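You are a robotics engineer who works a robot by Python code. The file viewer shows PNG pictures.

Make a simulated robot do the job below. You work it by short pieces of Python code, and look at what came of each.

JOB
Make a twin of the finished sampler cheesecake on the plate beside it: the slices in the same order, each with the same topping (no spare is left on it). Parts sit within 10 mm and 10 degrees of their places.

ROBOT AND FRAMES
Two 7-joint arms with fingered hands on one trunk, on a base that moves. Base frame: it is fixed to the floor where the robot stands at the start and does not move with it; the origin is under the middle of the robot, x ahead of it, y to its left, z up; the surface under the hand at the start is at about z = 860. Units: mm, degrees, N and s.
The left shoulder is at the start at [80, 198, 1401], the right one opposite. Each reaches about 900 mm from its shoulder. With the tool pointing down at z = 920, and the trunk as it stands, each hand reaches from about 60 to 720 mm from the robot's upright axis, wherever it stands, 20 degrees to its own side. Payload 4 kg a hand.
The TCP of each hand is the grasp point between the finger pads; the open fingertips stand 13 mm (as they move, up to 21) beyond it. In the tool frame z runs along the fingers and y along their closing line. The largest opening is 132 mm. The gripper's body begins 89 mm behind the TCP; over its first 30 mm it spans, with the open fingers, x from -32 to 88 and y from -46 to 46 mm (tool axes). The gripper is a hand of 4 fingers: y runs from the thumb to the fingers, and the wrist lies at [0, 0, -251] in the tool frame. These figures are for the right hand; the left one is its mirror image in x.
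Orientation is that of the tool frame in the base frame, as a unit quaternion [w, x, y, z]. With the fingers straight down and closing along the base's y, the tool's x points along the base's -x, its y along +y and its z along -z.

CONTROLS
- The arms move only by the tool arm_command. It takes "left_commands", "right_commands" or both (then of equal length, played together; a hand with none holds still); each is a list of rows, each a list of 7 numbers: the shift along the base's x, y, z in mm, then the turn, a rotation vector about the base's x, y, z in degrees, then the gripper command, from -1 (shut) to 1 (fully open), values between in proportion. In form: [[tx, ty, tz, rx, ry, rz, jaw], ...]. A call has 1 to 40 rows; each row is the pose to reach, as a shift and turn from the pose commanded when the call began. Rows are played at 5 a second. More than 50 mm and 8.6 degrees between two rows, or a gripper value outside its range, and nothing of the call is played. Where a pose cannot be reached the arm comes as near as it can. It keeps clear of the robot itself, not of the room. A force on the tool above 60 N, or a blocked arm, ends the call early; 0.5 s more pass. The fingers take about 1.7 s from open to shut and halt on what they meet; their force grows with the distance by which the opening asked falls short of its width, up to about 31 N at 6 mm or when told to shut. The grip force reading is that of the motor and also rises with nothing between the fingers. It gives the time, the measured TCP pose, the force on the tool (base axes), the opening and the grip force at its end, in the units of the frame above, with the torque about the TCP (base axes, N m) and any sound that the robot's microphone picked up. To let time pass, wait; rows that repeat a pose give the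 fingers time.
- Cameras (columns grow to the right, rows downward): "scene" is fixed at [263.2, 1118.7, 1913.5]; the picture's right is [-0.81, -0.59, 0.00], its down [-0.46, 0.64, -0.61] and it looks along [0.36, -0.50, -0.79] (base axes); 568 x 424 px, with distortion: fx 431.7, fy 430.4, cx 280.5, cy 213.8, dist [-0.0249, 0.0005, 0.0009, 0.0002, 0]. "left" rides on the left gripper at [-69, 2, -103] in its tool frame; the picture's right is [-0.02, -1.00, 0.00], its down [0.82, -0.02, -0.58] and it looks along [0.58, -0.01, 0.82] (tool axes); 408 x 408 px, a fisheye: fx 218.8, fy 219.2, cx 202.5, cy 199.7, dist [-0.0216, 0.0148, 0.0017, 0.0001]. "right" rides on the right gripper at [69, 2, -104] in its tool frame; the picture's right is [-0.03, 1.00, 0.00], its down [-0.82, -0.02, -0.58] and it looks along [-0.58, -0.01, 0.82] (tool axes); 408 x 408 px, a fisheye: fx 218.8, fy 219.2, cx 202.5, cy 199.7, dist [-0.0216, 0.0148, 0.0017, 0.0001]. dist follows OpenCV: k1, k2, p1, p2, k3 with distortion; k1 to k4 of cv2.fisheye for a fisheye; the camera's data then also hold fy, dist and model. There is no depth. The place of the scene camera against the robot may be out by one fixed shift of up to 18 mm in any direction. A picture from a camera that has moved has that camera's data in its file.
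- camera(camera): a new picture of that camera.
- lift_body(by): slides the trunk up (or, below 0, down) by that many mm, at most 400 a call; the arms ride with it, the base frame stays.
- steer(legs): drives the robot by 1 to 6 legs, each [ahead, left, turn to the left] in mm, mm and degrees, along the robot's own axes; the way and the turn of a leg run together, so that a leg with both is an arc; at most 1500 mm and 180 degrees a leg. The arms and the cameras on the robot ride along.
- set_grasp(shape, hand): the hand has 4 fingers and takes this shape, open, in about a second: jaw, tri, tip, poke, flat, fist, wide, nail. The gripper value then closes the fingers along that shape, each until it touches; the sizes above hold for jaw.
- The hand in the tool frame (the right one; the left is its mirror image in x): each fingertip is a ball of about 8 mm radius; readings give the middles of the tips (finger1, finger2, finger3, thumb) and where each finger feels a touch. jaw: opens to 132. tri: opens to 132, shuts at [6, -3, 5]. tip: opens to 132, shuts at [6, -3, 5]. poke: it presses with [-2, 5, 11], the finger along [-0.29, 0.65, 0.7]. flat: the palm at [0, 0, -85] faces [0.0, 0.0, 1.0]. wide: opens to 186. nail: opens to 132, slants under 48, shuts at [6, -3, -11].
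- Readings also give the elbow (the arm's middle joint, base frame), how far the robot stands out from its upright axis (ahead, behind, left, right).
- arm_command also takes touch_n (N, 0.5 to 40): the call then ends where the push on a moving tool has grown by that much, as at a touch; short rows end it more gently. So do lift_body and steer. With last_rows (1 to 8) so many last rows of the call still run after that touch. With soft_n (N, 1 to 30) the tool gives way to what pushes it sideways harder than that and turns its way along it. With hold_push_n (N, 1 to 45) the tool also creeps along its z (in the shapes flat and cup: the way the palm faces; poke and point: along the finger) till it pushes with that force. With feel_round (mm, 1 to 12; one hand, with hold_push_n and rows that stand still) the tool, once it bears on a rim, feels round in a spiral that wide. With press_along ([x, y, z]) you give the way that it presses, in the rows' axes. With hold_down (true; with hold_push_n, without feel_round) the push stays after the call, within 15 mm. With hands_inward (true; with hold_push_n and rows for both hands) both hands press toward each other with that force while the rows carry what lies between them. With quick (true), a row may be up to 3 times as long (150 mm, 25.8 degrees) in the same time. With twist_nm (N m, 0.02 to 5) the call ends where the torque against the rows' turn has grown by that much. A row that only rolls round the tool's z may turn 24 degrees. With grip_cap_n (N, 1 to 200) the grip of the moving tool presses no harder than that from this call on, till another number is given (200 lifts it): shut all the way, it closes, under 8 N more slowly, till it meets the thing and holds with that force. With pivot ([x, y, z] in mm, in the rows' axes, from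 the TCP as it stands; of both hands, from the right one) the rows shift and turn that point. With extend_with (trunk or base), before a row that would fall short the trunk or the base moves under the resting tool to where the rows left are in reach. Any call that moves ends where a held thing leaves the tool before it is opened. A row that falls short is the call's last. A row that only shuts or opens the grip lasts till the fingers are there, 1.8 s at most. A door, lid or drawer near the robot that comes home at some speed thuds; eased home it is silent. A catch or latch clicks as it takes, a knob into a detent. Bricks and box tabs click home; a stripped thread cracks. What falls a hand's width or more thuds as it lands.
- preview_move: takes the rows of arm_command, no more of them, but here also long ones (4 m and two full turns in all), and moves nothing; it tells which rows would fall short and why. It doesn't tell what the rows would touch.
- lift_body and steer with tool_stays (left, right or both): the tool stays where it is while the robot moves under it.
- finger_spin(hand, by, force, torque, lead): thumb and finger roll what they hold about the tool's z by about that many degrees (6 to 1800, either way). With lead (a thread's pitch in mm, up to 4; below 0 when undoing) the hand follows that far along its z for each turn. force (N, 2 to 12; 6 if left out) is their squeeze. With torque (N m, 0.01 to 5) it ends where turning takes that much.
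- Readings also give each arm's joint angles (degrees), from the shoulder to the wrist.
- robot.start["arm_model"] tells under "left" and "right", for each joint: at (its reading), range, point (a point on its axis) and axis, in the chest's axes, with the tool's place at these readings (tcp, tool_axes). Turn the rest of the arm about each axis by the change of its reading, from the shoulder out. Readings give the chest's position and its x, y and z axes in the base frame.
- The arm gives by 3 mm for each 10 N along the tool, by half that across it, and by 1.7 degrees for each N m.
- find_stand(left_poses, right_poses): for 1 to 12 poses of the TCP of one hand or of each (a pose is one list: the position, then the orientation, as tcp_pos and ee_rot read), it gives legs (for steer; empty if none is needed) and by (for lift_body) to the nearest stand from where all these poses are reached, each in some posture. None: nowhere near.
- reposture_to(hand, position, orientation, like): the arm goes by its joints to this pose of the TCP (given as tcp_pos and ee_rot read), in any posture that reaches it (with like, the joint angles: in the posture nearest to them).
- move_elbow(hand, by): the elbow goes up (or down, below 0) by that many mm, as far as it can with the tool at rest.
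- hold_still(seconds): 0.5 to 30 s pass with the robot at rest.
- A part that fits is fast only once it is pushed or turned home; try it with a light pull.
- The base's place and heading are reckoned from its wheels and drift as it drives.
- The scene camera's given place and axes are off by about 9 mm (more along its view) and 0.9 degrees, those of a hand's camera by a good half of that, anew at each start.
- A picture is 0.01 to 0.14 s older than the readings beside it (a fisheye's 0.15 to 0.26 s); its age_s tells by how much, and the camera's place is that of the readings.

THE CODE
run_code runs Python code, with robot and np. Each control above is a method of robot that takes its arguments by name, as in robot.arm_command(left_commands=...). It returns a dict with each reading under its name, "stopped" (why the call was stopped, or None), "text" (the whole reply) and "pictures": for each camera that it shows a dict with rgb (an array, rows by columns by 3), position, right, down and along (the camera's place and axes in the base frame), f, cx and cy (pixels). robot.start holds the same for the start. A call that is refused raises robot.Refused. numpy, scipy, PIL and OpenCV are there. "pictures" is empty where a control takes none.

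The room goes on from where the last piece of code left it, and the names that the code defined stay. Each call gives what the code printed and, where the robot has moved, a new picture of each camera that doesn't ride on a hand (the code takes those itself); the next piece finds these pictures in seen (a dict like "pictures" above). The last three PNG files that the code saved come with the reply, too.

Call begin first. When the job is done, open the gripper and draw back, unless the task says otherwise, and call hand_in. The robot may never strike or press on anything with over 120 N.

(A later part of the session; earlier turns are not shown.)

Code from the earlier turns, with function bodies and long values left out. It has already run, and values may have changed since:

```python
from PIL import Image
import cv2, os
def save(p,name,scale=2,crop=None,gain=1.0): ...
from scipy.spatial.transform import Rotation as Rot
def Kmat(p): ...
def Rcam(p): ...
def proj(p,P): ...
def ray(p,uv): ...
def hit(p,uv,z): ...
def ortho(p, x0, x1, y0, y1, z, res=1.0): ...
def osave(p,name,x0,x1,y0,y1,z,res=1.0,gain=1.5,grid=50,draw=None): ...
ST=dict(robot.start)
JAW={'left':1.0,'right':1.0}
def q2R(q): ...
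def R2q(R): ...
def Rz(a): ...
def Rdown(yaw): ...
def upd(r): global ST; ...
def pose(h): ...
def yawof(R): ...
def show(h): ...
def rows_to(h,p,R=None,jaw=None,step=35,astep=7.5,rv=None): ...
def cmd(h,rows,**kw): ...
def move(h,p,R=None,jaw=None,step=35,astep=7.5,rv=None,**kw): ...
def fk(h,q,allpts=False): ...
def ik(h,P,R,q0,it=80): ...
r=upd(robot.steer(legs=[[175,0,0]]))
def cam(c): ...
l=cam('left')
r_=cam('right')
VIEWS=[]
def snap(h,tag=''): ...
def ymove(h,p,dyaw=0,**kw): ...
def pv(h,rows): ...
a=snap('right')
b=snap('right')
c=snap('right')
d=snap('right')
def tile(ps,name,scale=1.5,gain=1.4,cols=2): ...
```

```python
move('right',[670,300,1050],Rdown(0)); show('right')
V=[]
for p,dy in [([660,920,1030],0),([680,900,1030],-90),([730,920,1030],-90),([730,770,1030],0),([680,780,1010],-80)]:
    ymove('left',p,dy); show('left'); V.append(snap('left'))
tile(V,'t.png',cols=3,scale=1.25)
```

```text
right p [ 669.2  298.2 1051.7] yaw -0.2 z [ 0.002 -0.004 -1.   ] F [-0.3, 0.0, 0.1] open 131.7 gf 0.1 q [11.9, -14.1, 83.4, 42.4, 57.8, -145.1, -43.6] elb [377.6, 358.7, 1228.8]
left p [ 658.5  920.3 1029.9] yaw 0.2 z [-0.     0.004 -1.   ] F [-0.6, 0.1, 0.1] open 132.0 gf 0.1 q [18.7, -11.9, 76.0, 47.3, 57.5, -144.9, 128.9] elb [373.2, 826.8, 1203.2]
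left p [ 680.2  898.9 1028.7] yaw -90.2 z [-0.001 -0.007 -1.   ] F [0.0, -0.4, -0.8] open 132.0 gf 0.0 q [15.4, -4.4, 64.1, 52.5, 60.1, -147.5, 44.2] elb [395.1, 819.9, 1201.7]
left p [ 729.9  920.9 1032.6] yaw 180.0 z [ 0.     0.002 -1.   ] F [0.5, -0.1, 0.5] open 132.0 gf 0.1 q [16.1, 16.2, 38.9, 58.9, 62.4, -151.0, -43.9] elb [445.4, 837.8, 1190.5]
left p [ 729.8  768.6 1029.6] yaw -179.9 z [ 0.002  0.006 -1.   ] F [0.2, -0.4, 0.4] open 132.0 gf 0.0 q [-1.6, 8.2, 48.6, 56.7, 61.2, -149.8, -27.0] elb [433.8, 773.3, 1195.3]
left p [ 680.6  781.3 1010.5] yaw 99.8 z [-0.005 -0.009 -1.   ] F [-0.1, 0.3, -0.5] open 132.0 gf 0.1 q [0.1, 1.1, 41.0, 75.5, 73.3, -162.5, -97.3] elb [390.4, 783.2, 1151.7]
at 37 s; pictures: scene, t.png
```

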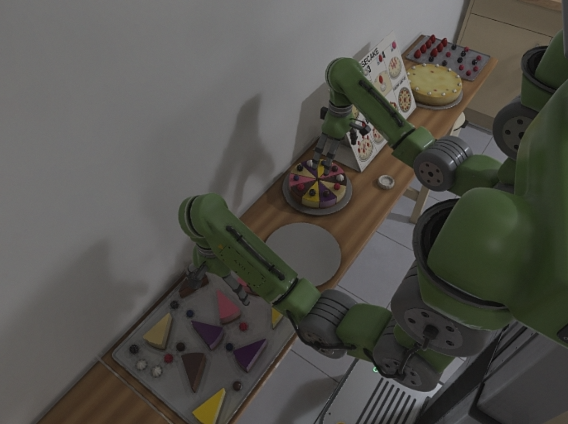

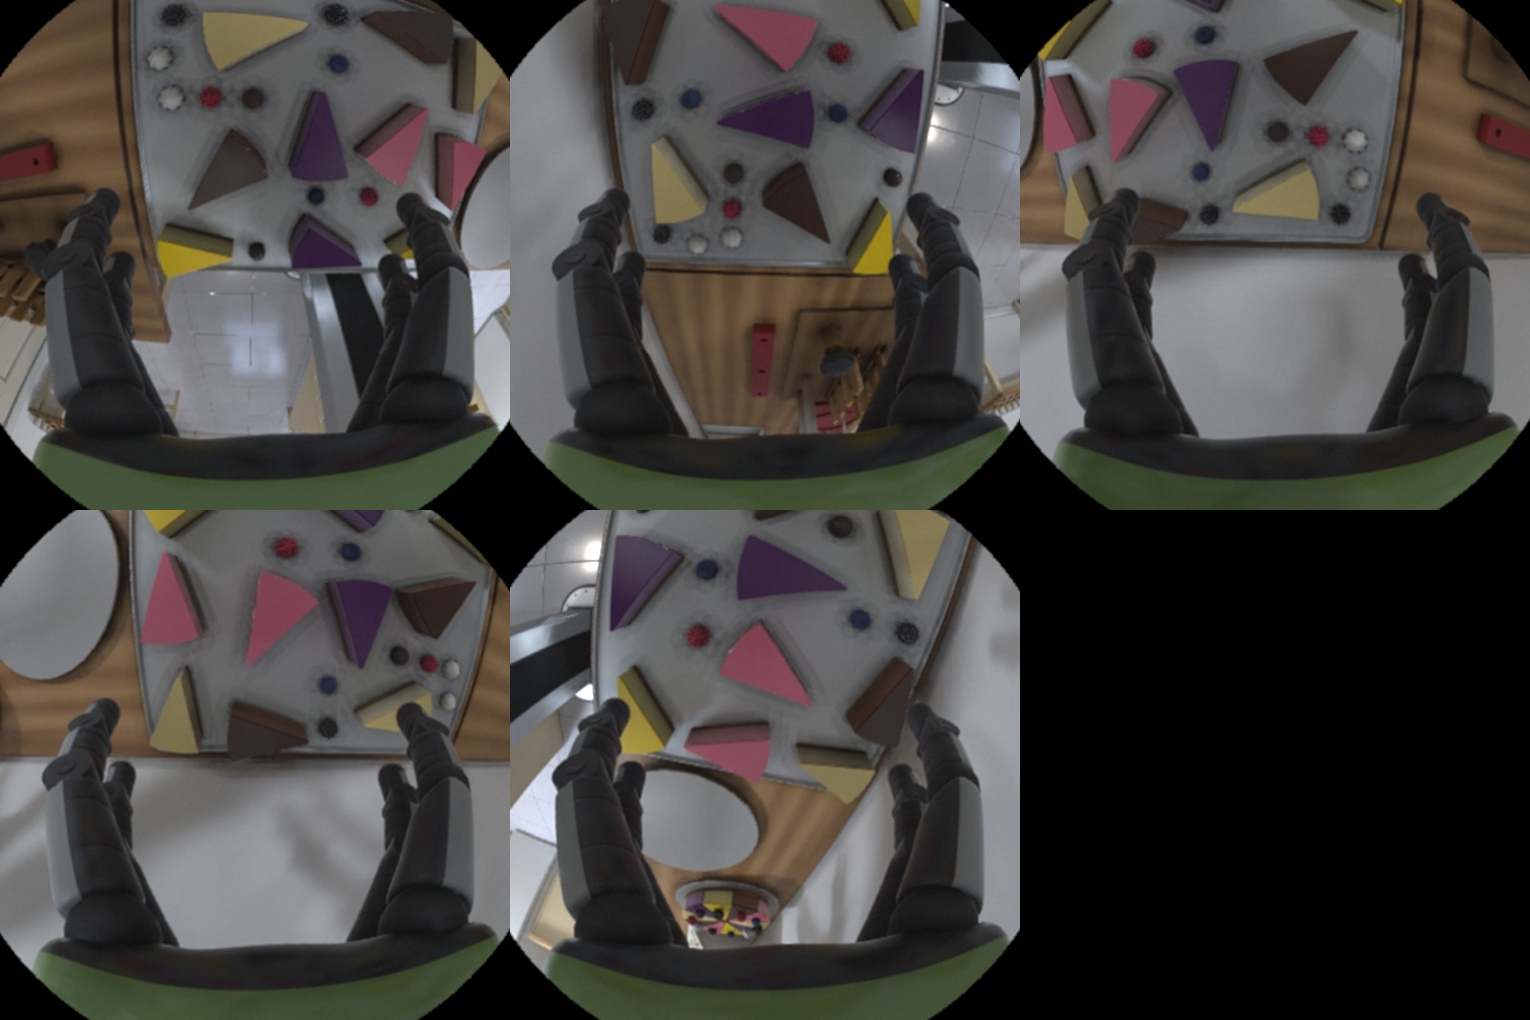

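```python
V=[]
for p,dy in [([620,700,1010],0),([620,560,1010],0),([670,560,1010],80),([620,560,1000],90),([600,760,1000],60)]:
    ymove('left',p,dy); show('left'); V.append(snap('left'))
tile(V,'t.png',cols=3,scale=1.25)
for i,v in enumerate(VIEWS): print(i,v['hand'],v['tcp'],round(yawof(v['Rt'])), ((v['position']-v['tcp'])@v['Rt']).round(1), (Rcam(v)@v['Rt'])[2].round(4))
```

```text
left p [ 622.4  701.6 1011.2] yaw 100.1 z [ 0.006  0.    -1.   ] F [-0.2, 0.8, 0.4] open 132.0 gf 0.0 q [-12.5, -14.6, 53.6, 79.2, 72.8, -162.8, -84.7] elb [337.7, 761.3, 1153.3]
left p [ 619.   557.8 1009.1] yaw 100.0 z [-0.006  0.005 -1.   ] F [0.1, -0.4, -0.7] open 132.0 gf 0.0 q [-31.4, -3.5, 50.8, 67.4, 64.8, -153.6, -73.9] elb [371.9, 708.3, 1167.1]
left p [ 669.7  561.  1010.1] yaw -179.8 z [-0.002 -0.    -1.   ] F [-0.6, -0.2, 1.0] open 132.0 gf 0.0 q [-28.0, 2.3, 58.6, 46.9, 52.2, -137.7, -9.8] elb [400.0, 699.3, 1201.7]
left p [619.2 559.8 999.8] yaw -89.8 z [ 0.001  0.004 -1.   ] F [0.6, -0.1, -1.0] open 132.0 gf 0.1 q [-31.2, -15.4, 81.1, 36.6, 45.4, -128.0, 77.0] elb [353.0, 718.0, 1222.3]
left p [601.1 760.3 998.7] yaw -30.0 z [-0.006 -0.    -1.   ] F [-0.6, 0.6, -1.0] open 132.0 gf 0.0 q [-3.7, -39.4, 92.1, 53.0, 50.0, -134.5, 113.5] elb [300.4, 779.1, 1204.0]
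0 left [ 536.5  946.2 1017.1] 0 [ -70.     2.6 -102.8] [ 0.5785 -0.0154  0.8155]
1 right [ 682.4  518.9 1140.4] 0 [  70.8    2.1 -103.3] [-0.5791 -0.0122  0.8152]
2 right [ 716.9  399.2 1061.8] 0 [  68.2    1.6 -102.3] [-0.5775 -0.0141  0.8163]
3 right [ 739.9  300.1 1008.9] 0 [  70.5    1.7 -103.4] [-0.5778 -0.0154  0.816 ]
4 right [ 699.8  341.9 1010.5] -60 [  68.4    1.6 -104.1] [-0.5784 -0.0139  0.8156]
5 right [ 680.   400.4 1011.6] -100 [  68.3    1.5 -102. ] [-0.5769 -0.0146  0.8167]
6 right [ 659.3  500.1 1028. ] 0 [  68.6    1.4 -103.4] [-0.5784 -0.0138  0.8157]
7 right [ 661.5  559.4 1031. ] 70 [  70.2    2.3 -103.5] [-0.5775 -0.0148  0.8162]
8 left [ 658.5  920.3 1029.9] 0 [ -69.3    3.4 -104.5] [ 0.5769 -0.0156  0.8166]
9 left [ 680.2  898.9 1028.7] -90 [ -67.4    2.7 -105.8] [ 0.5776 -0.0178  0.8161]
10 left [ 729.9  920.9 1032.6] 180 [ -69.1   -0.  -102.6] [ 0.5758 -0.0159  0.8174]
11 left [ 729.8  768.6 1029.6] -180 [ -69.2   -1.  -102. ] [ 0.574  -0.0146  0.8187]
12 left [ 680.6  781.3 1010.5] 100 [ -69.4    1.7 -102.5] [ 0.5764 -0.0176  0.817 ]
13 left [ 622.4  701.6 1011.2] 100 [ -69.3    2.8 -103.6] [ 0.5758 -0.0147  0.8175]
14 left [ 619.   557.8 1009.1] 100 [ -70.7    2.1 -103. ] [ 0.5783 -0.0161  0.8157]
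15 left [ 669.7  561.  1010.1] -180 [ -69.8    1.  -102.2] [ 0.5778 -0.0152  0.816 ]
16 left [619.2 559.8 999.8] -90 [ -68.8    0.9 -102.1] [ 0.5786 -0.015   0.8155]
17 left [601.1 760.3 998.7] -30 [ -69.4    1.  -102.9] [ 0.5776 -0.0137  0.8162]
at 49 s; pictures: scene, t.png
```

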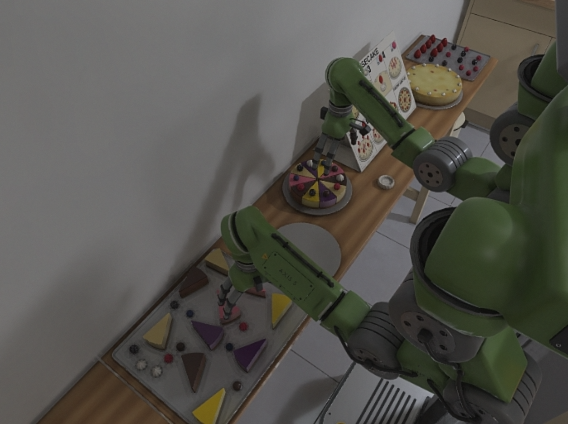

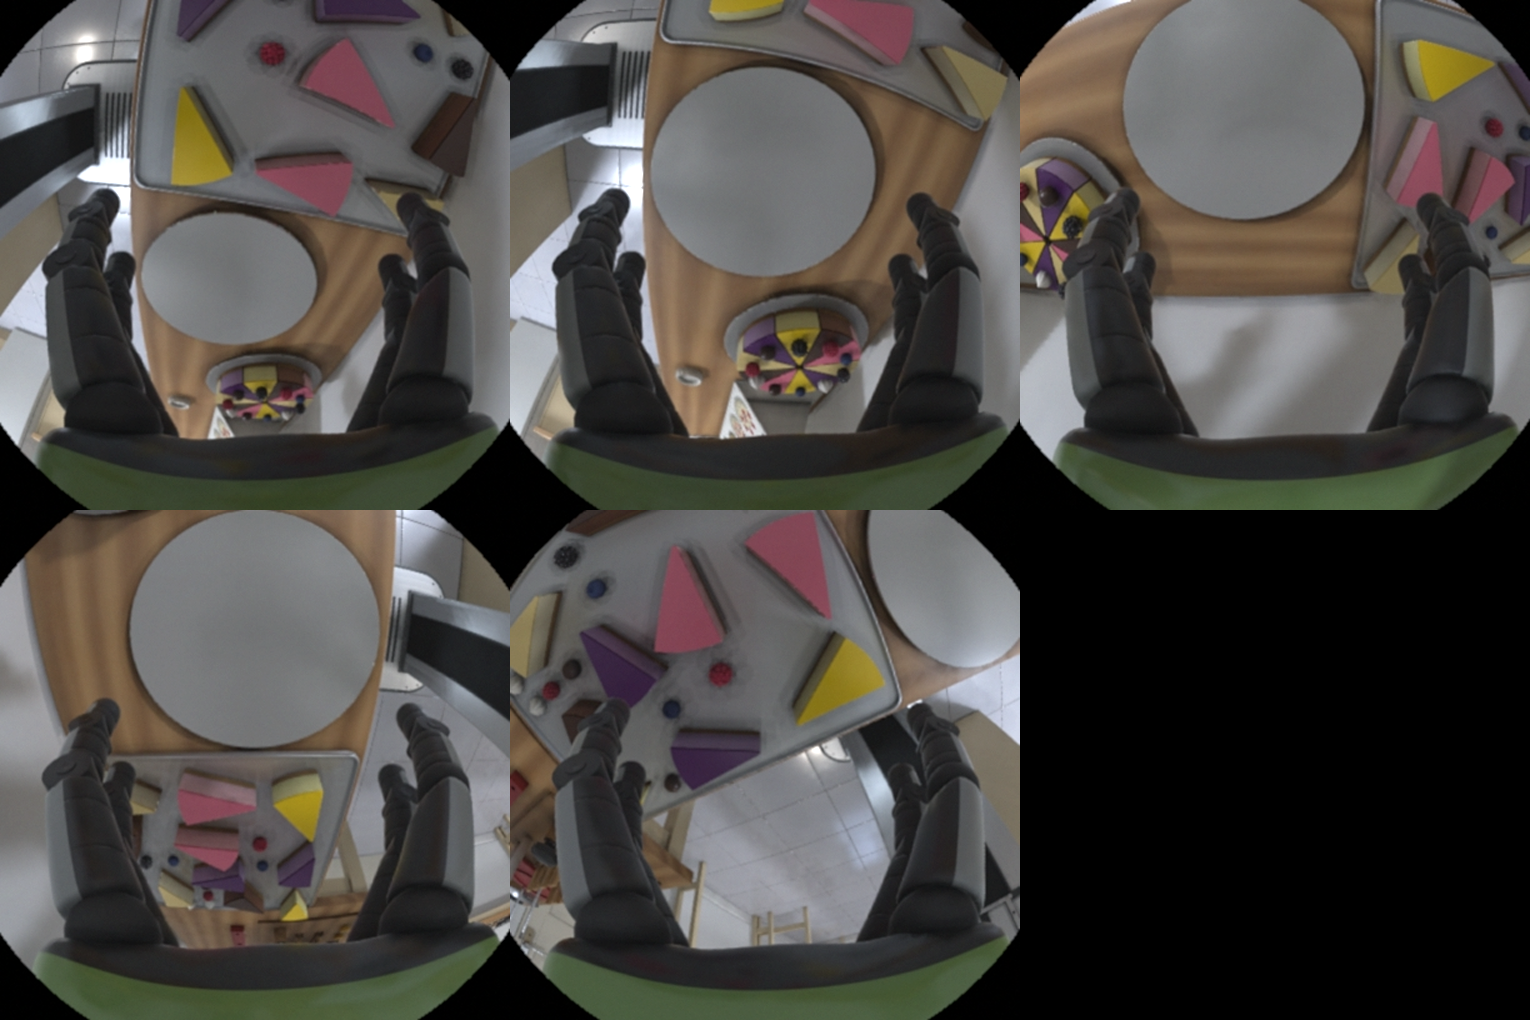

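```python
osave(VIEWS[8],'o1.png',480,850,650,1080,900,0.45,1.6)
osave(VIEWS[11],'o2.png',480,850,650,1080,900,0.45,1.6)
osave(VIEWS[0],'o3.png',450,650,650,1080,900,0.45,1.6)
```

```text
at 49 s; pictures: o1.png, o2.png, o3.png
```

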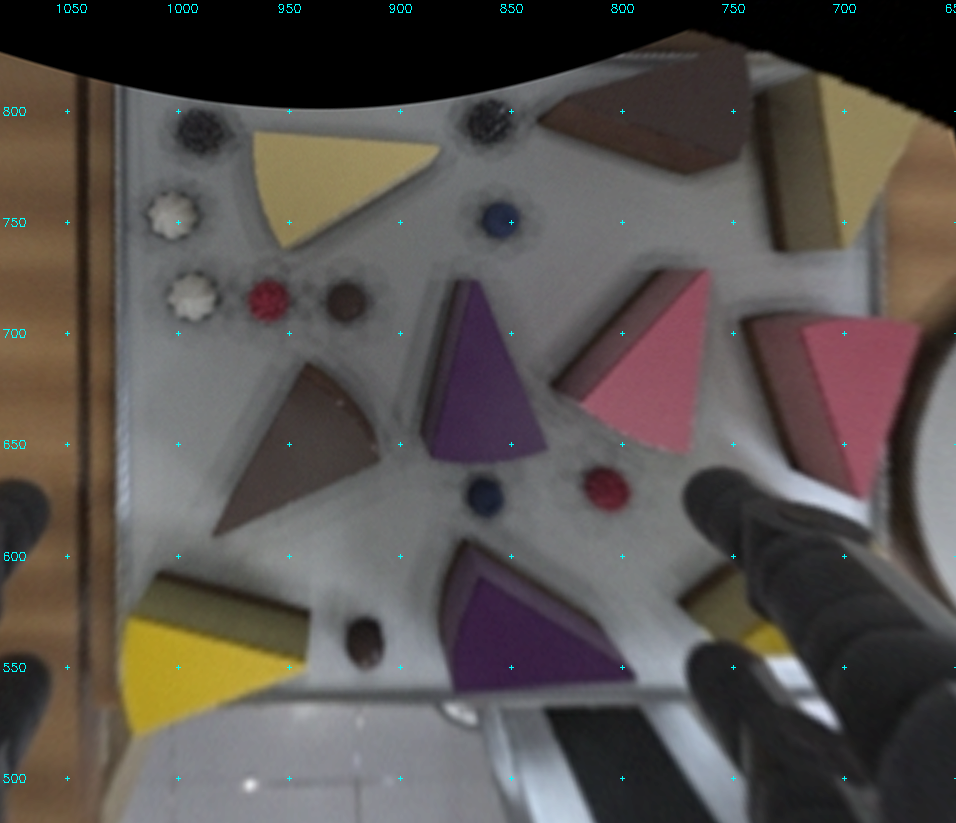

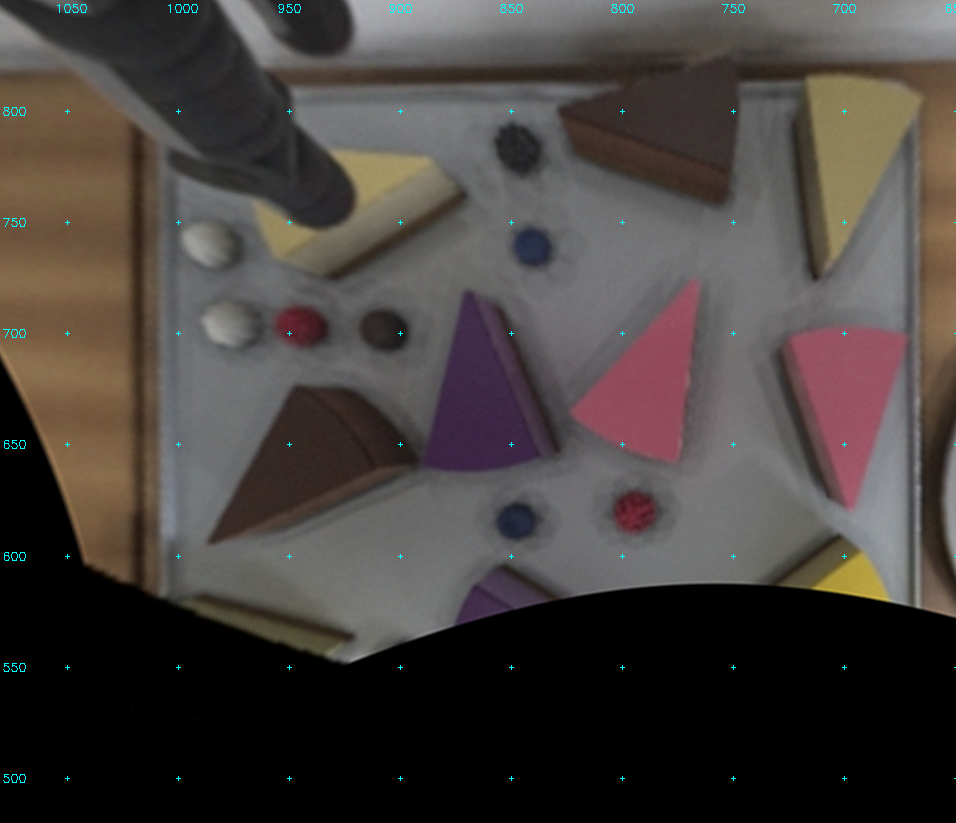

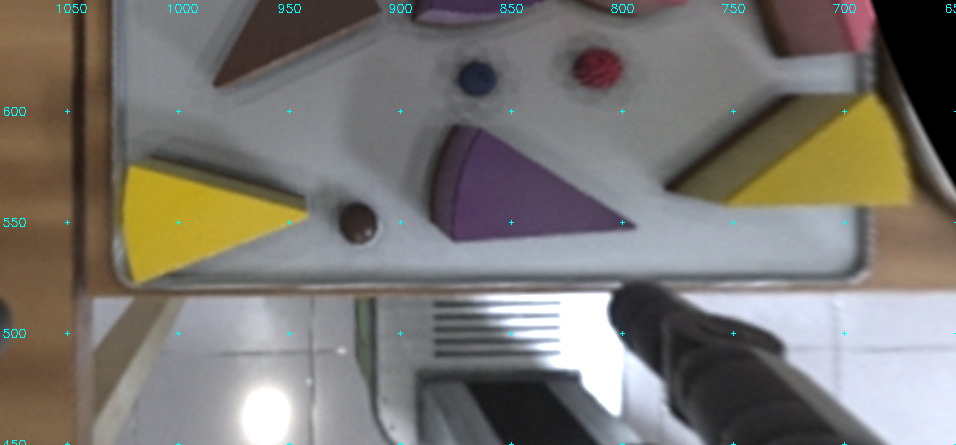

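```python
from scipy.optimize import least_squares
from scipy.ndimage import map_coordinates, gaussian_filter1d
MOUNT={'left':np.zeros(6),'right':np.zeros(6)}
def cor(v,m=None):
    m=MOUNT[v['hand']] if m is None else m
    R=Rcam(v); R2=Rot.from_rotvec(m[3:],degrees=True).as_matrix()@R
    w=dict(v); w['position']=v['position']+R.T@m[:3]; w['right'],w['down'],w['along']=R2
    return w
def u(a): return np.array([np.cos(np.radians(a)),np.sin(np.radians(a))])
def mk(t,c1,c2):
    t=np.array(t,float);m=(np.array(c1)+c2)/2;d=m-t;a=np.degrees(np.arctan2(d[1],d[0]))
    ap=m-u(a)*86*np.cos(np.radians(18)); return np.array([*ap,a])
SL={'cream1':mk((783,883),(790,966),(738,952)),'brown1':mk((798,833),(827,747),(775,750)),'cream2':mk((733,703),(817,714),(803,665)),
'pink1':mk((726,764),(666,820),(644,772)),'pink2':mk((624,695),(700,722),(700,669)),'purple1':mk((722,868),(642,888),(645,835)),
'brown2':mk((607,985),(682,944),(640,910)),'purple2':mk((546,794),(591,864),(540,876)),'yellow1':mk((553,941),(574,1022),(521,1020)),'yellow2':mk((558,757),(607,686),(558,669))}
GEO={'L':86.,'ha':18.,'zt':900.,'zp':866.,'Rp':112.}
def wedge_samples(s,L=None,ha=None):
    L=L or GEO['L'];ha=ha or GEO['ha']
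    P=[];N=[];K=[]
    for sg in (1,-1):
        for r in np.linspace(22,L-7,10):
            P.append(s[:2]+r*u(s[2]+sg*ha));N.append(u(s[2]+sg*(ha+90)));K.append(sg)
    for a in np.linspace(-13,13,8):
        P.append(s[:2]+L*u(s[2]+a));N.append(u(s[2]+a));K.append(0)
    return np.array(P),np.array(N),np.array(K)
def outline(s):
    return np.array([s[:2]]+[s[:2]+GEO['L']*u(s[2]+a) for a in np.linspace(-GEO['ha'],GEO['ha'],7)])
def wres(s,X,K,L=None,ha=None):
    L=L or GEO['L'];ha=ha or GEO['ha']
    d=X[:,:2]-s[:2]
    return np.where(K==0,np.linalg.norm(d,axis=1)-L,np.where(K==1,d@u(s[2]+ha+90),d@u(s[2]-ha-90)))
fm=np.zeros((408,408),np.uint8)
for pl in ([(65,140),(100,140),(102,195),(113,200),(115,275),(150,300),(150,408),(0,408),(25,290),(28,195)],[(298,138),(335,138),(365,175),(385,215),(390,300),(408,408),(260,408),(265,300),(288,240),(288,185)],[(0,290),(408,290),(408,408),(0,408)]):
    cv2.fillPoly(fm,[np.array(pl)],1)
FMASK=fm
def valid(v,uv):
    ok=(uv[:,0]>2)&(uv[:,0]<405)&(uv[:,1]>2)&(uv[:,1]<405)&(np.hypot(uv[:,0]-203,uv[:,1]-201)<235)
    i=np.clip(np.round(uv).astype(int),0,407)
    return ok&(v.get('mask',FMASK)[i[:,1],i[:,0]]==0)
def samp(v,uv):
    return np.stack([map_coordinates(v['rgb'][:,:,c].astype(float),[uv[:,1],uv[:,0]],order=1,mode='nearest') for c in range(3)],1)
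def edges(v,P,N,z,cin,win=6,tol=22,mind=14):
    # first colour step from inside (colour cin) outward; returns uv and index
    out=[];idx=[];ss=np.arange(-win,win+.01,0.25)
    for i,(p,n) in enumerate(zip(P,N)):
        X=np.c_[p+ss[:,None]*n,np.full(len(ss),z)];uv=proj(v,X)
        if not valid(v,uv).all():continue
        c=samp(v,uv)
        g=np.linalg.norm(gaussian_filter1d(c,2,axis=0,order=1),axis=1)*4
        ci=cin if cin is not None else c[:4].mean(0)
        d=np.linalg.norm(c-ci,axis=1)
        ins=np.where(d<tol*0.6)[0]
        if len(ins)==0:continue
        last=ins[-1] if cin is not None else ins[np.argmax(np.r_[np.diff(ins)>1,True])]
        a=max(1,last-3);b=min(len(ss)-2,last+9)
        if b<=a or last>len(ss)-6:continue
        k=a+np.argmax(g[a:b+1])
        if d[k:k+10].max()<mind or k==b:continue
        den=g[k-1]-2*g[k]+g[k+1];o=0.5*(g[k-1]-g[k+1])/den if den<0 else 0
        out.append(proj(v,[[*(p+(ss[k]+0.25*np.clip(o,-1,1))*n),z]])[0]);idx.append(i)
    return np.array(out).reshape(-1,2),np.array(idx,int)
def wedge_edges(v,s,win=6,z=None):
    z=z or GEO['zt']
    I=np.array([[*(s[:2]+r*u(s[2]+a)),z] for r in (40,50,60,70) for a in (-7,0,7)])
    uv=proj(v,I);ok=valid(v,uv)
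    if ok.sum()<6 or np.linalg.norm(I[0]-v['position'])>340:return np.zeros((0,2)),np.zeros(0,int)
    cin=np.median(samp(v,uv[ok]),0)
    P,N,K=wedge_samples(s);e,i=edges(v,P,N,z,cin,win,tol=max(14,0.13*np.linalg.norm(cin)),mind=12)
    return e,K[i]
PL=np.array([612.,520.])
def plate_edges(v,c,win=10):
    A=np.arange(0,360,8);N=np.array([u(a) for a in A]);P=c+GEO['Rp']*N
    if np.linalg.norm(np.r_[c,860]-v['position'])>400:return np.zeros((0,2))
    e,i=edges(v,P,N,GEO['zp'],None,win,tol=25,mind=25);return e
names=list(SL)
def bundle(win):
    global PL
    obs=[];pobs=[]
    for vi,v in enumerate(VIEWS[:18]):
        w=cor(v)
        for n in names:
            e,K=wedge_edges(w,SL[n],win)
            if len(e)>8:obs.append((vi,n,e,K))
        e=plate_edges(w,PL,win+4)
        if len(e)>10:pobs.append((vi,e))
    x0=np.r_[MOUNT['left'],MOUNT['right'],[GEO[k] for k in ('L','ha','zt','zp','Rp')],PL,np.concatenate([SL[n] for n in names])]
    def f(x,split=False):
        M={'left':x[:6],'right':x[6:12]};L,ha,zt,zp,Rp=x[12:17];c=x[17:19];S=dict(zip(names,x[19:].reshape(-1,3)))
        W=[cor(v,M[v['hand']]) for v in VIEWS[:18]];res=[]
        for vi,n,e,K in obs:res.append(wres(S[n],hit(W[vi],e,zt),K,L,ha))
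        for vi,e in pobs:res.append(np.linalg.norm(hit(W[vi],e,zp)[:,:2]-c,axis=1)-Rp)
        if split:return res
        return np.r_[np.concatenate(res),x[:3]/4,x[3:6]/.5,x[6:9]/4,x[9:12]/.5]
    r=least_squares(f,x0,loss='soft_l1',f_scale=0.7,max_nfev=25);x=r.x
    MOUNT['left']=x[:6];MOUNT['right']=x[6:12]
    for k,val in zip(('L','ha','zt','zp','Rp'),x[12:17]):GEO[k]=val
    PL=x[17:19]
    for n,s in zip(names,x[19:].reshape(-1,3)):SL[n]=s
    res=f(x,True);print(len(obs),len(pobs),'med',np.median(np.abs(np.concatenate(res))).round(2),{k:round(v,1) for k,v in GEO.items()},PL.round(1),MOUNT['left'].round(2),MOUNT['right'].round(2))
    return obs,pobs,res
for win in (8,5,4): obs,pobs,res=bundle(win)
for n in names:print(n,SL[n].round(1))
for vi in range(18):
    rr=[r for o,r in zip(obs+pobs,res) if o[0]==vi]
    if rr:print(vi,len(np.concatenate(rr)),np.median(np.abs(np.concatenate(rr))).round(2),end=' | ')
osave(cor(VIEWS[8]),'o1.png',480,850,650,1080,GEO['zt'],0.45,1.6,draw=[outline(s) for s in SL.values()])
osave(cor(VIEWS[11]),'o2.png',480,850,650,1080,GEO['zt'],0.45,1.6,draw=[outline(s) for s in SL.values()])
```

```text
49 12 med 0.62 {'L': np.float64(85.7), 'ha': np.float64(18.1), 'zt': np.float64(896.0), 'zp': np.float64(864.9), 'Rp': np.float64(110.2)} [620.3 530.1] [-2.55 -1.54  6.69 -0.21  0.09 -0.38] [ 2.62  4.22 -2.79  0.13  0.19 -0.45]
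50 13 med 0.54 {'L': np.float64(86.2), 'ha': np.float64(17.9), 'zt': np.float64(894.0), 'zp': np.float64(863.6), 'Rp': np.float64(110.0)} [620.7 530.7] [-2.68 -2.83  8.32 -0.18  0.07 -0.4 ] [ 0.82  7.78  1.52 -0.57 -0.37 -0.18]
48 13 med 0.52 {'L': np.float64(86.2), 'ha': np.float64(17.9), 'zt': np.float64(895.5), 'zp': np.float64(864.8), 'Rp': np.float64(110.0)} [620.8 530.6] [-2.71 -2.08  7.12 -0.16  0.06 -0.39] [ 1.74  8.79  0.76 -0.6  -0.17 -0.16]
cream1 [781.6 879.  102.6]
brown1 [802.6 831.1 -91.4]
cream2 [729.6 704.7 -11.2]
pink1 [728.9 762.2 154.1]
pink2 [6.174e+02 6.966e+02 1.000e-01]
purple1 [ 727.2  867.  -176.9]
brown2 [607.1 989.3 -47.9]
purple2 [544.7 792.7  75.9]
yellow1 [552.2 939.7  92.8]
yellow2 [554.1 760.5 -71.8]
0 116 0.36 | 1 45 0.3 | 2 31 0.98 | 3 20 2.68 | 4 14 2.62 | 5 26 0.69 | 6 55 0.57 | 7 86 0.64 | 8 134 0.58 | 9 110 0.73 | 10 131 0.29 | 11 150 0.45 | 12 80 0.96 | 13 109 0.44 | 14 83 0.44 | 15 35 2.2 | 16 53 0.72 | 17 149 0.53 |
at 49 s; pictures: o1.png, o2.png
```

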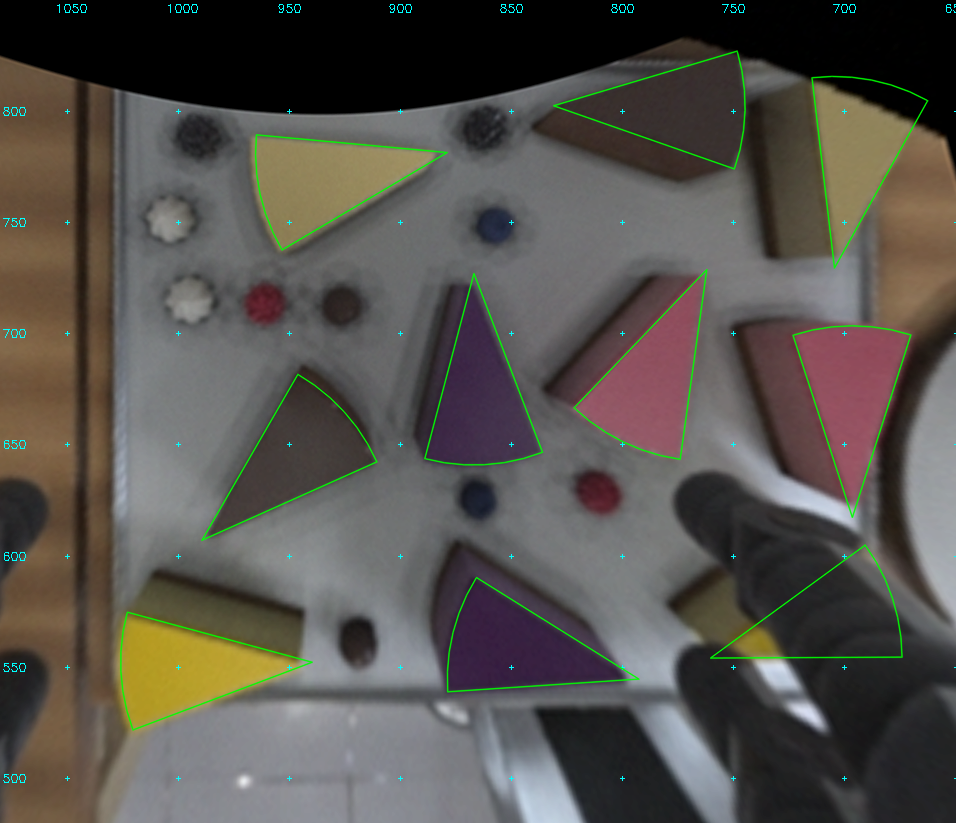

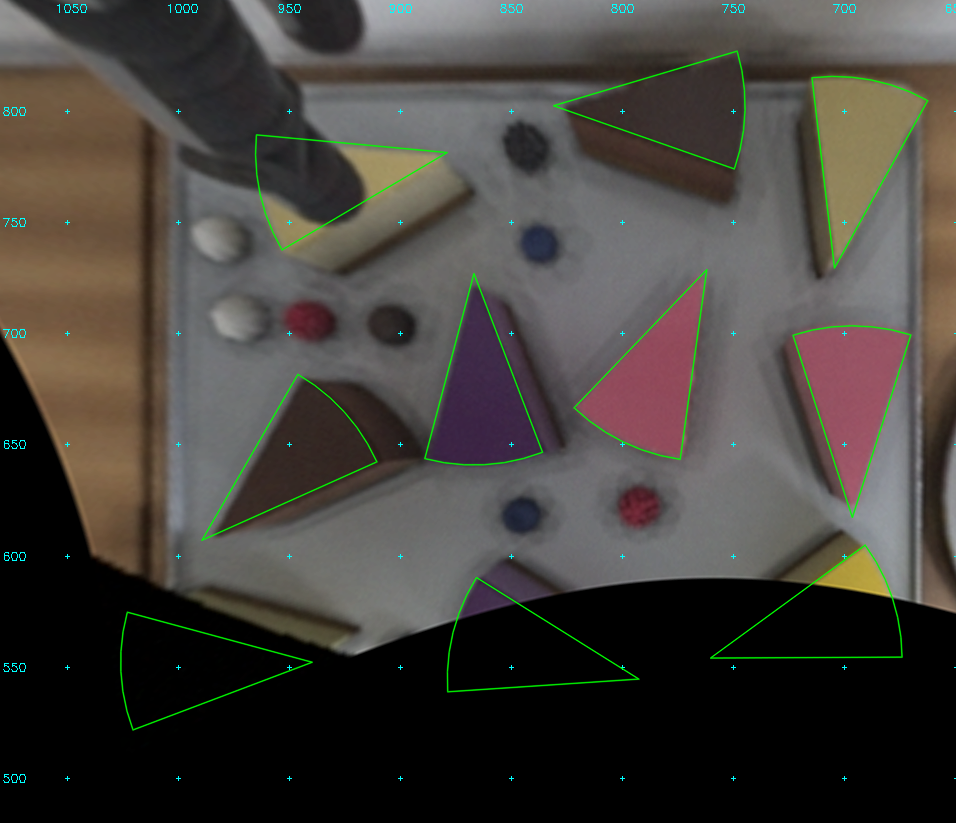

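```python
ymove('left',[620,560,1000],-90)
def grip(h,j,n=1,**kw): return cmd(h,[[0,0,0,0,0,0,float(j)]]*n,**kw)
ims=[]
for sh in ['tip','tri','jaw']:
    r=upd(robot.set_grasp(shape=sh,hand='left')); JAW['left']=1
    for j in [1,0,-0.25,-0.5,-0.75,-1]:
        r=grip('left',j); print(sh,j,r['left_opening'],r['left_fingertips'],r['left_finger_force'])
        if j in(-0.25,-1): ims.append(cam('left'))
tile(ims,'t.png',cols=3,scale=1.25,gain=1.8)
print(r['text'])
```

```text
tip 1 132.0 [[-18.1, 73.9, 4.9], [18.6, 74.5, 4.8], [17.8, -73.2, 5.0], [-18.1, -73.8, 5.3]] 0.0
tip 0 65.6 [[-18.4, 41.2, 5.2], [17.3, 41.2, 5.3], [17.8, -41.0, 4.6], [-17.2, -41.3, 4.7]] 0.2
tip -0.25 47.0 [[-18.2, 32.1, 5.4], [18.1, 31.8, 4.8], [18.7, -31.9, 5.1], [-17.3, -32.0, 6.0]] 0.1
tip -0.5 32.1 [[-18.4, 22.5, 5.2], [18.0, 23.3, 5.9], [18.2, -23.0, 4.8], [-17.9, -24.0, 4.9]] 0.0
tip -0.75 15.0 [[-17.6, 11.7, 3.7], [18.4, 11.9, 2.5], [18.4, -12.6, 3.6], [-18.2, -12.0, 4.5]] 0.1
tip -1 0.0 [[-18.0, 3.7, 4.8], [17.8, 5.3, 5.5], [17.7, -5.3, 5.4], [-18.1, -6.4, 5.3]] 31.3
tri 1 131.5 [[-17.9, 74.5, 4.8], [18.2, 74.0, 5.7], [18.3, -73.4, 6.1], [-17.4, -75.6, 5.0]] 0.1
tri 0 66.9 [[-17.6, 39.5, 5.7], [18.7, 40.5, 4.9], [18.2, -40.1, 5.2], [-17.8, -43.0, 5.4]] 0.0
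tri -0.25 48.9 [[-18.5, 31.2, 4.7], [18.0, 31.6, 5.2], [18.0, -31.6, 5.1], [-18.2, -32.5, 4.9]] 0.0
tri -0.5 34.1 [[-18.4, 24.4, 5.0], [18.9, 22.9, 5.2], [18.4, -23.9, 4.8], [-17.5, -23.8, 4.6]] 0.0
tri -0.75 15.9 [[-18.5, 15.3, 4.8], [18.4, 14.0, 4.3], [18.1, -14.1, 5.0], [-17.4, -16.0, 5.4]] 0.1
tri -1 0.3 [[-17.5, 5.0, 4.9], [17.5, 6.0, 3.5], [18.2, -5.4, 4.1], [-17.5, -4.8, 4.8]] 30.5
jaw 1 131.2 [[-17.4, 74.9, 5.4], [19.0, 74.1, 4.5], [17.5, -73.8, 5.6], [-19.0, -73.8, 5.6]] 0.0
jaw 0 65.0 [[-17.4, 40.4, 5.3], [17.4, 40.8, 4.8], [17.4, -40.1, 4.5], [-18.3, -40.7, 4.9]] 0.0
jaw -0.25 49.5 [[-18.6, 31.7, 4.7], [17.3, 32.6, 5.4], [18.5, -32.0, 4.6], [-18.2, -33.5, 5.0]] 0.1
jaw -0.5 31.5 [[-18.0, 23.8, 5.4], [17.3, 23.6, 6.6], [18.0, -24.3, 4.9], [-17.8, -24.0, 6.0]] 0.1
jaw -0.75 15.9 [[-18.1, 14.1, 4.5], [18.6, 14.7, 4.7], [17.7, -14.4, 5.3], [-18.1, -15.5, 4.8]] 0.0
jaw -1 0.3 [[-18.0, 5.3, 4.4], [17.8, 4.5, 5.0], [17.8, -5.3, 5.2], [-17.9, -6.1, 4.7]] 30.7
t: 77.7
left_tcp_pos: [619.3, 559.5, 1000.7]
left_ee_rot: [0.003, 0.865, 0.502, 0.001]
left_ft_force: [0.3, 0.5, 0.3]
left_mean force: [-0.14, -0.23, -0.16]
left_torque: [0.01, -0.04, 0.01]
left_opening: 0.3
left_finger_force: 30.7
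left_shape: jaw
left_fingertips: [[-18.0, 5.3, 4.4], [17.8, 4.5, 5.0], [17.8, -5.3, 5.2], [-17.9, -6.1, 4.7]]
left_joint angles: [-31.2, -12.8, 74.5, 47.1, 53.3, -139.1, 54.5]
left_elbow: [361.4, 714.6, 1186.6]
right_tcp_pos: [669.0, 298.4, 1050.6]
right_ee_rot: [0.001, 0.001, 1.0, -0.002]
right_ft_force: [-0.4, -0.2, 0.0]
right_mean force: [0.05, -0.14, -0.02]
right_torque: [-0.01, 0.03, 0.02]
right_opening: 131.7
right_finger_force: 0.1
right_shape: jaw
right_fingertips: [[17.9, 74.2, 4.7], [-18.1, 74.4, 5.3], [-17.9, -74.0, 4.4], [17.6, -73.9, 5.2]]
right_joint angles: [11.9, -14.5, 87.3, 39.2, 58.5, -146.0, -43.0]
right_elbow: [376.6, 359.5, 1220.3]
left joints allow a turn about the tool's z of: [240.0, -120.0]
trunk travel left (down, up): [-810.0, 30.0]
robot x, y, heading: [170.2, 580.7, 0.3]
stands out: [560.0, 275.0, 294.0, 370.0]
chest position: [172.5, 581.2, 1399.0]
chest axes: [[1.0, 0.0034, -0.002], [-0.0034, 1.0, 0.0007], [0.002, -0.0007, 1.0]]
stops so far: 1
at 78 s; pictures: scene, t.png
```

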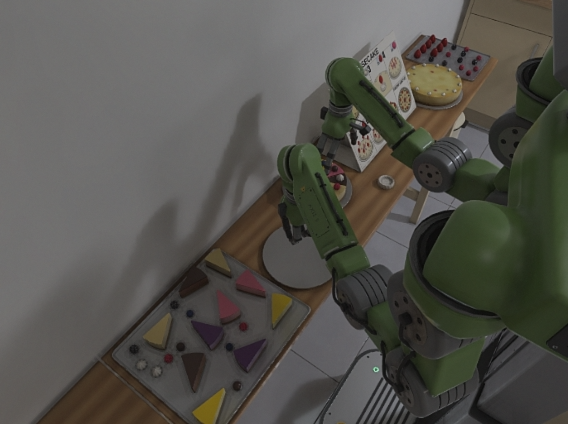

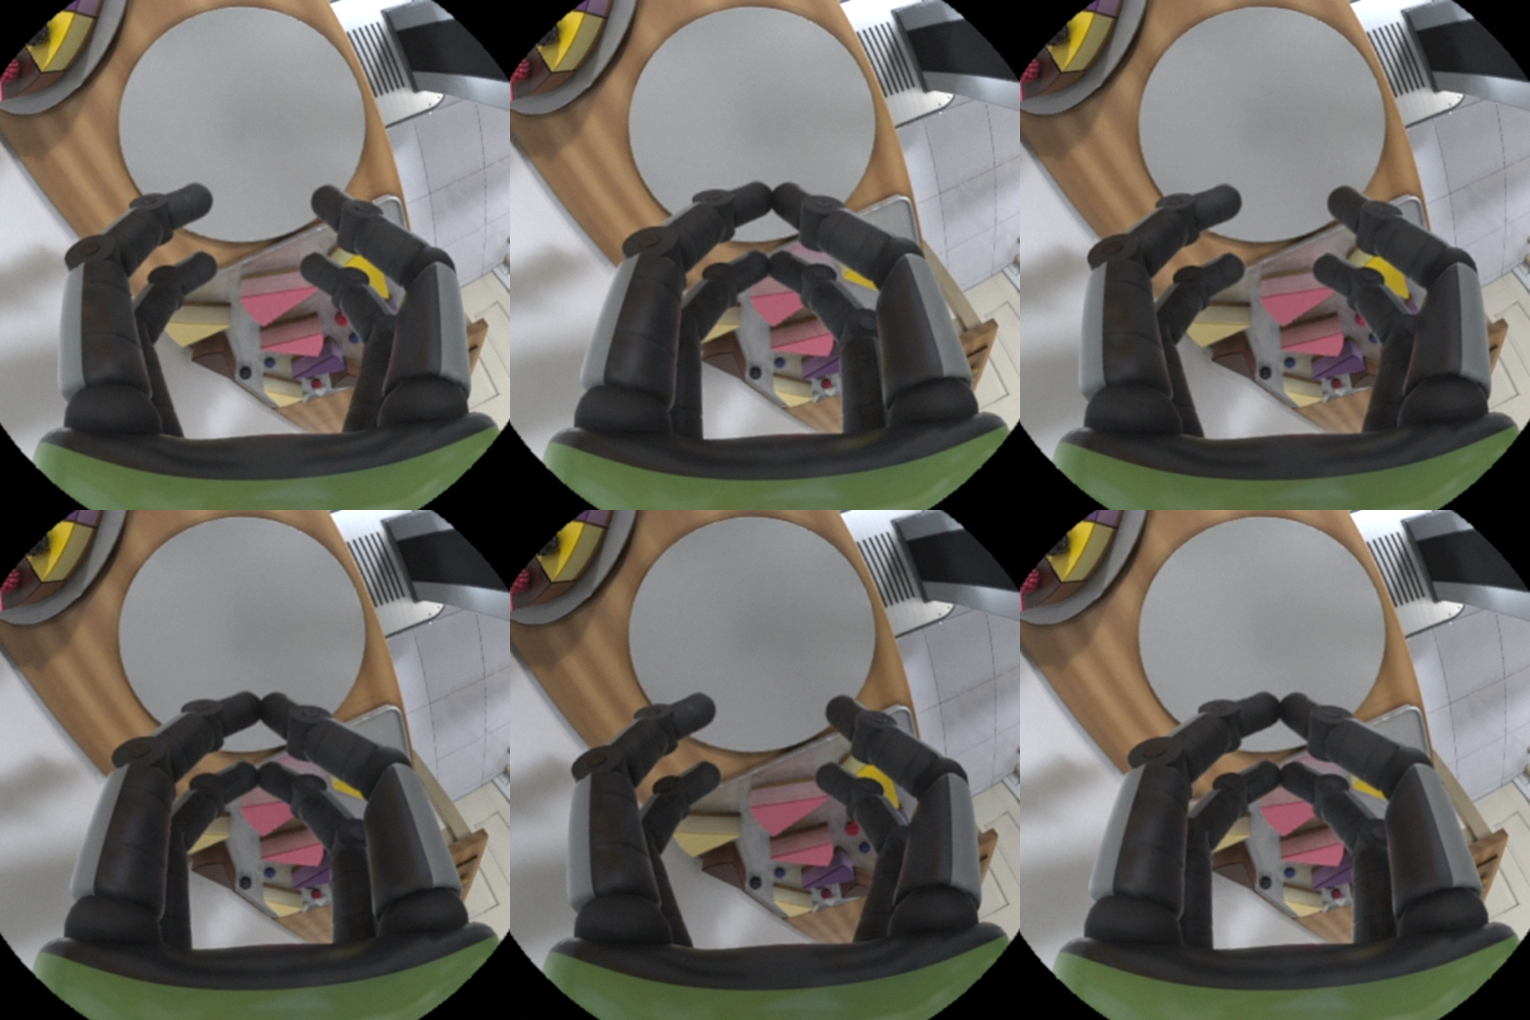

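```python
grip('left',-0.4)
v=snap('left','fing');w=cor(v)
# profile in the tool plane x=-18
def toolplane(w,xp,name,res=0.2):
    ys=np.arange(90,-90,-res);zs=np.arange(-80,40,res);Z,Y=np.meshgrid(zs,ys,indexing='ij')
    P=np.c_[np.full(Y.size,xp),Y.ravel(),Z.ravel()]@w['Rt'].T+w['tcp']
    uv=proj(w,P).astype(np.float32)
    im=cv2.remap(np.ascontiguousarray(w['rgb']),uv[:,0].reshape(Y.shape),uv[:,1].reshape(Y.shape),cv2.INTER_CUBIC)
    im=np.clip(im*2.0,0,255).astype(np.uint8)
    for y in range(-80,90,10):
        for z in range(-70,40,10): cv2.drawMarker(im,(int((90-y)/res),int((z+80)/res)),(0,255,255),0,9 if y==0 or z==0 else 3)
    for t in ST[w['hand']+'_fingertips']:
        if abs(t[0]-xp)<5: cv2.circle(im,(int((90-t[1])/res),int((t[2]+80)/res)),int(8/res),(255,0,0),1)
    Image.fromarray(im).save(name)
toolplane(w,-18,'f1.png');toolplane(w,18,'f2.png')
move('left',[620,531,900],Rdown(-120));show('left')
r=move('left',[620,531,865],step=2,touch_n=2.5);show('left');print(r['text'])
```

```text
left p [620.5 531.8 899.3] yaw -120.3 z [-0.001  0.006 -1.   ] F [-0.2, 0.7, -0.1] open 38.5 gf 0.1 q [-34.1, -4.9, 55.4, 45.8, 40.2, -119.0, 44.0] elb [363.4, 704.9, 1152.9]
STOPPED: stopped in row 9 (left hand): the force on the tool changed by as much as was asked; the commanded pose now lies on the row's line, as far along as the tool got
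left p [619.8 532.1 886.6] yaw -120.2 z [ 0.001  0.003 -1.   ] F [0.0, -0.8, -0.7] open 39.0 gf 0.1 q [-34.3, -4.4, 53.5, 45.7, 38.7, -116.3, 42.7] elb [367.3, 702.6, 1150.8]
t: 82.0
left_tcp_pos: [619.8, 532.1, 886.6]
left_ee_rot: [-0.001, 0.867, 0.499, 0.001]
left_ft_force: [0.0, -0.8, -0.7]
left_torque: [0.02, 0.0, -0.01]
left_opening: 39.0
left_finger_force: 0.1
left_shape: jaw
left_fingertips: [[-17.5, 28.3, 5.1], [17.9, 26.3, 5.2], [17.7, -27.9, 5.1], [-17.8, -27.9, 6.5]]
left_joint angles: [-34.3, -4.4, 53.5, 45.7, 38.7, -116.3, 42.7]
left_elbow: [367.3, 702.6, 1150.8]
right_tcp_pos: [669.2, 298.2, 1050.5]
right_ee_rot: [0.001, 0.001, 1.0, -0.002]
right_ft_force: [0.0, 0.7, -1.1]
right_torque: [-0.03, 0.0, -0.03]
right_opening: 131.7
right_finger_force: 0.0
right_shape: jaw
right_fingertips: [[17.9, 74.2, 4.7], [-18.1, 74.4, 5.3], [-17.9, -74.0, 4.4], [17.6, -73.9, 5.2]]
right_joint angles: [11.9, -14.5, 87.3, 39.2, 58.5, -146.0, -43.0]
right_elbow: [376.6, 359.5, 1220.3]
left joints allow a turn about the tool's z of: [220.0, -130.0]
trunk travel left (down, up): [-810.0, 30.0]
robot x, y, heading: [170.2, 580.7, 0.3]
stands out: [560.0, 275.0, 291.0, 370.0]
chest position: [172.8, 581.0, 1399.0]
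chest axes: [[1.0, 0.0034, -0.0022], [-0.0034, 1.0, 0.0009], [0.0022, -0.0009, 1.0]]
stops so far: 1
stopped in row 9 (left hand): the force on the tool changed by as much as was asked; the commanded pose now lies on the row's line, as far along as the tool got
at 82 s; pictures: scene, f1.png, f2.png
```

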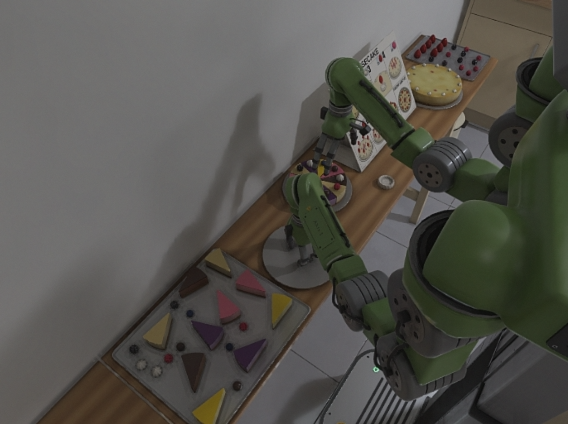

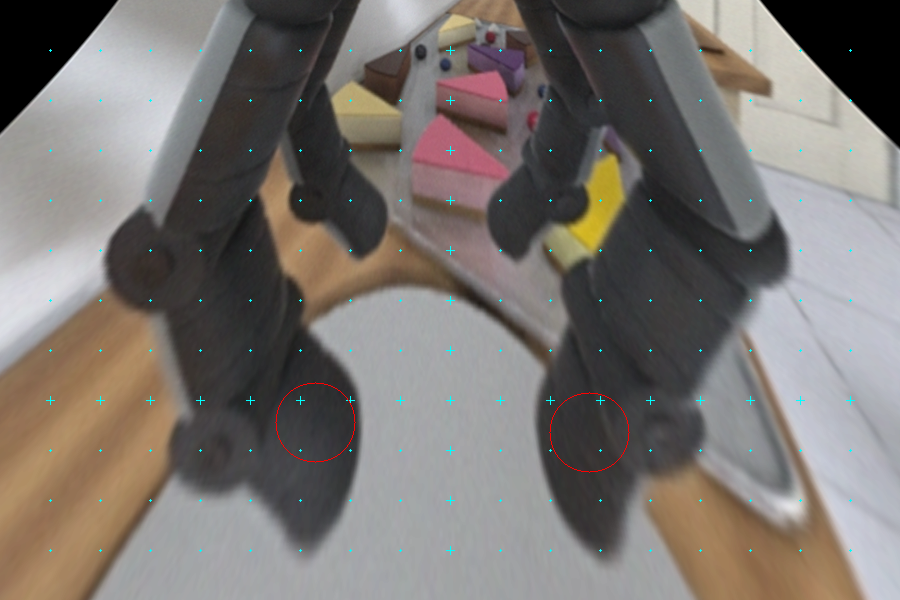

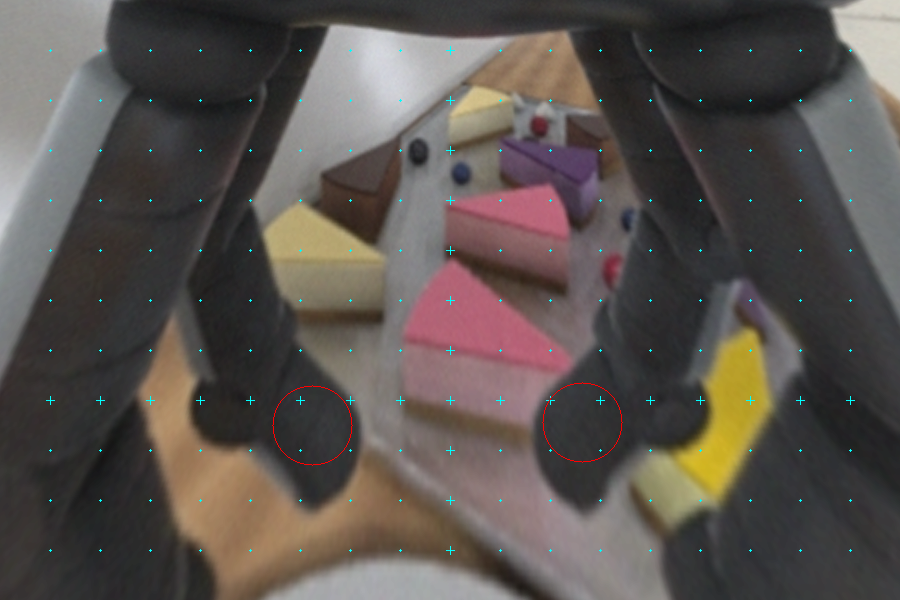

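```python
def meanF(h,t=0.6):
    r=upd(robot.hold_still(seconds=t)); return np.array(r[h+'_mean force'])
print(meanF('left'),pose('left')[0])
for i in range(14):
    cmd('left',[[0,0,-1,0,0,0,JAW['left']]]); F=meanF('left'); print(pose('left')[0],F,[k for k in ST if 'touch' in k])
    if F[2]>4: break
print(ST['text'])
```

```text
[-0.06  0.36  0.58] [619.4 531.6 886.5]
[619.4 531.6 886.5] [0.37 0.64 1.36] ['left_touch']
[620.1 530.6 886.4] [-0.83  0.02  4.3 ] ['left_touch']
t: 84.8
left_tcp_pos: [620.1, 530.6, 886.4]
left_ee_rot: [0.001, 0.867, 0.498, 0.0]
left_ft_force: [-0.8, 0.5, 2.9]
left_mean force: [-0.83, 0.02, 4.3]
left_torque: [-0.06, 0.0, 0.01]
left_opening: 38.8
left_finger_force: 0.1
left_shape: jaw
left_fingertips: [[-18.2, 27.3, 4.7], [17.9, 26.3, 5.2], [18.1, -28.3, 5.0], [-18.5, -27.8, 5.8]]
left_touch: [[-17.7, 26.6, 14.3], -, [19.0, -27.2, 13.6], [-17.8, -31.2, 14.1]]
left_joint angles: [-34.3, -4.3, 53.3, 45.7, 38.7, -116.0, 42.5]
left_elbow: [362.9, 702.7, 1150.6]
right_tcp_pos: [668.3, 297.7, 1050.6]
right_ee_rot: [0.001, 0.001, 1.0, -0.002]
right_ft_force: [0.0, -0.4, -0.2]
right_mean force: [0.31, 0.01, -0.08]
right_torque: [0.04, -0.01, 0.01]
right_opening: 131.7
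right_finger_force: 0.1
right_shape: jaw
right_fingertips: [[17.9, 74.2, 4.7], [-18.1, 74.4, 5.3], [-17.9, -74.0, 4.4], [17.6, -73.9, 5.2]]
right_joint angles: [11.9, -14.5, 87.2, 39.2, 58.4, -145.9, -43.0]
right_elbow: [375.9, 360.7, 1222.2]
trunk travel left (down, up): [-810.0, 30.0]
robot x, y, heading: [170.2, 580.7, 0.3]
stands out: [559.0, 275.0, 291.0, 370.0]
chest position: [171.8, 582.6, 1400.2]
chest axes: [[1.0, 0.0034, -0.0016], [-0.0034, 1.0, 0.0007], [0.0016, -0.0007, 1.0]]
stops so far: 1
at 85 s; pictures: scene
```

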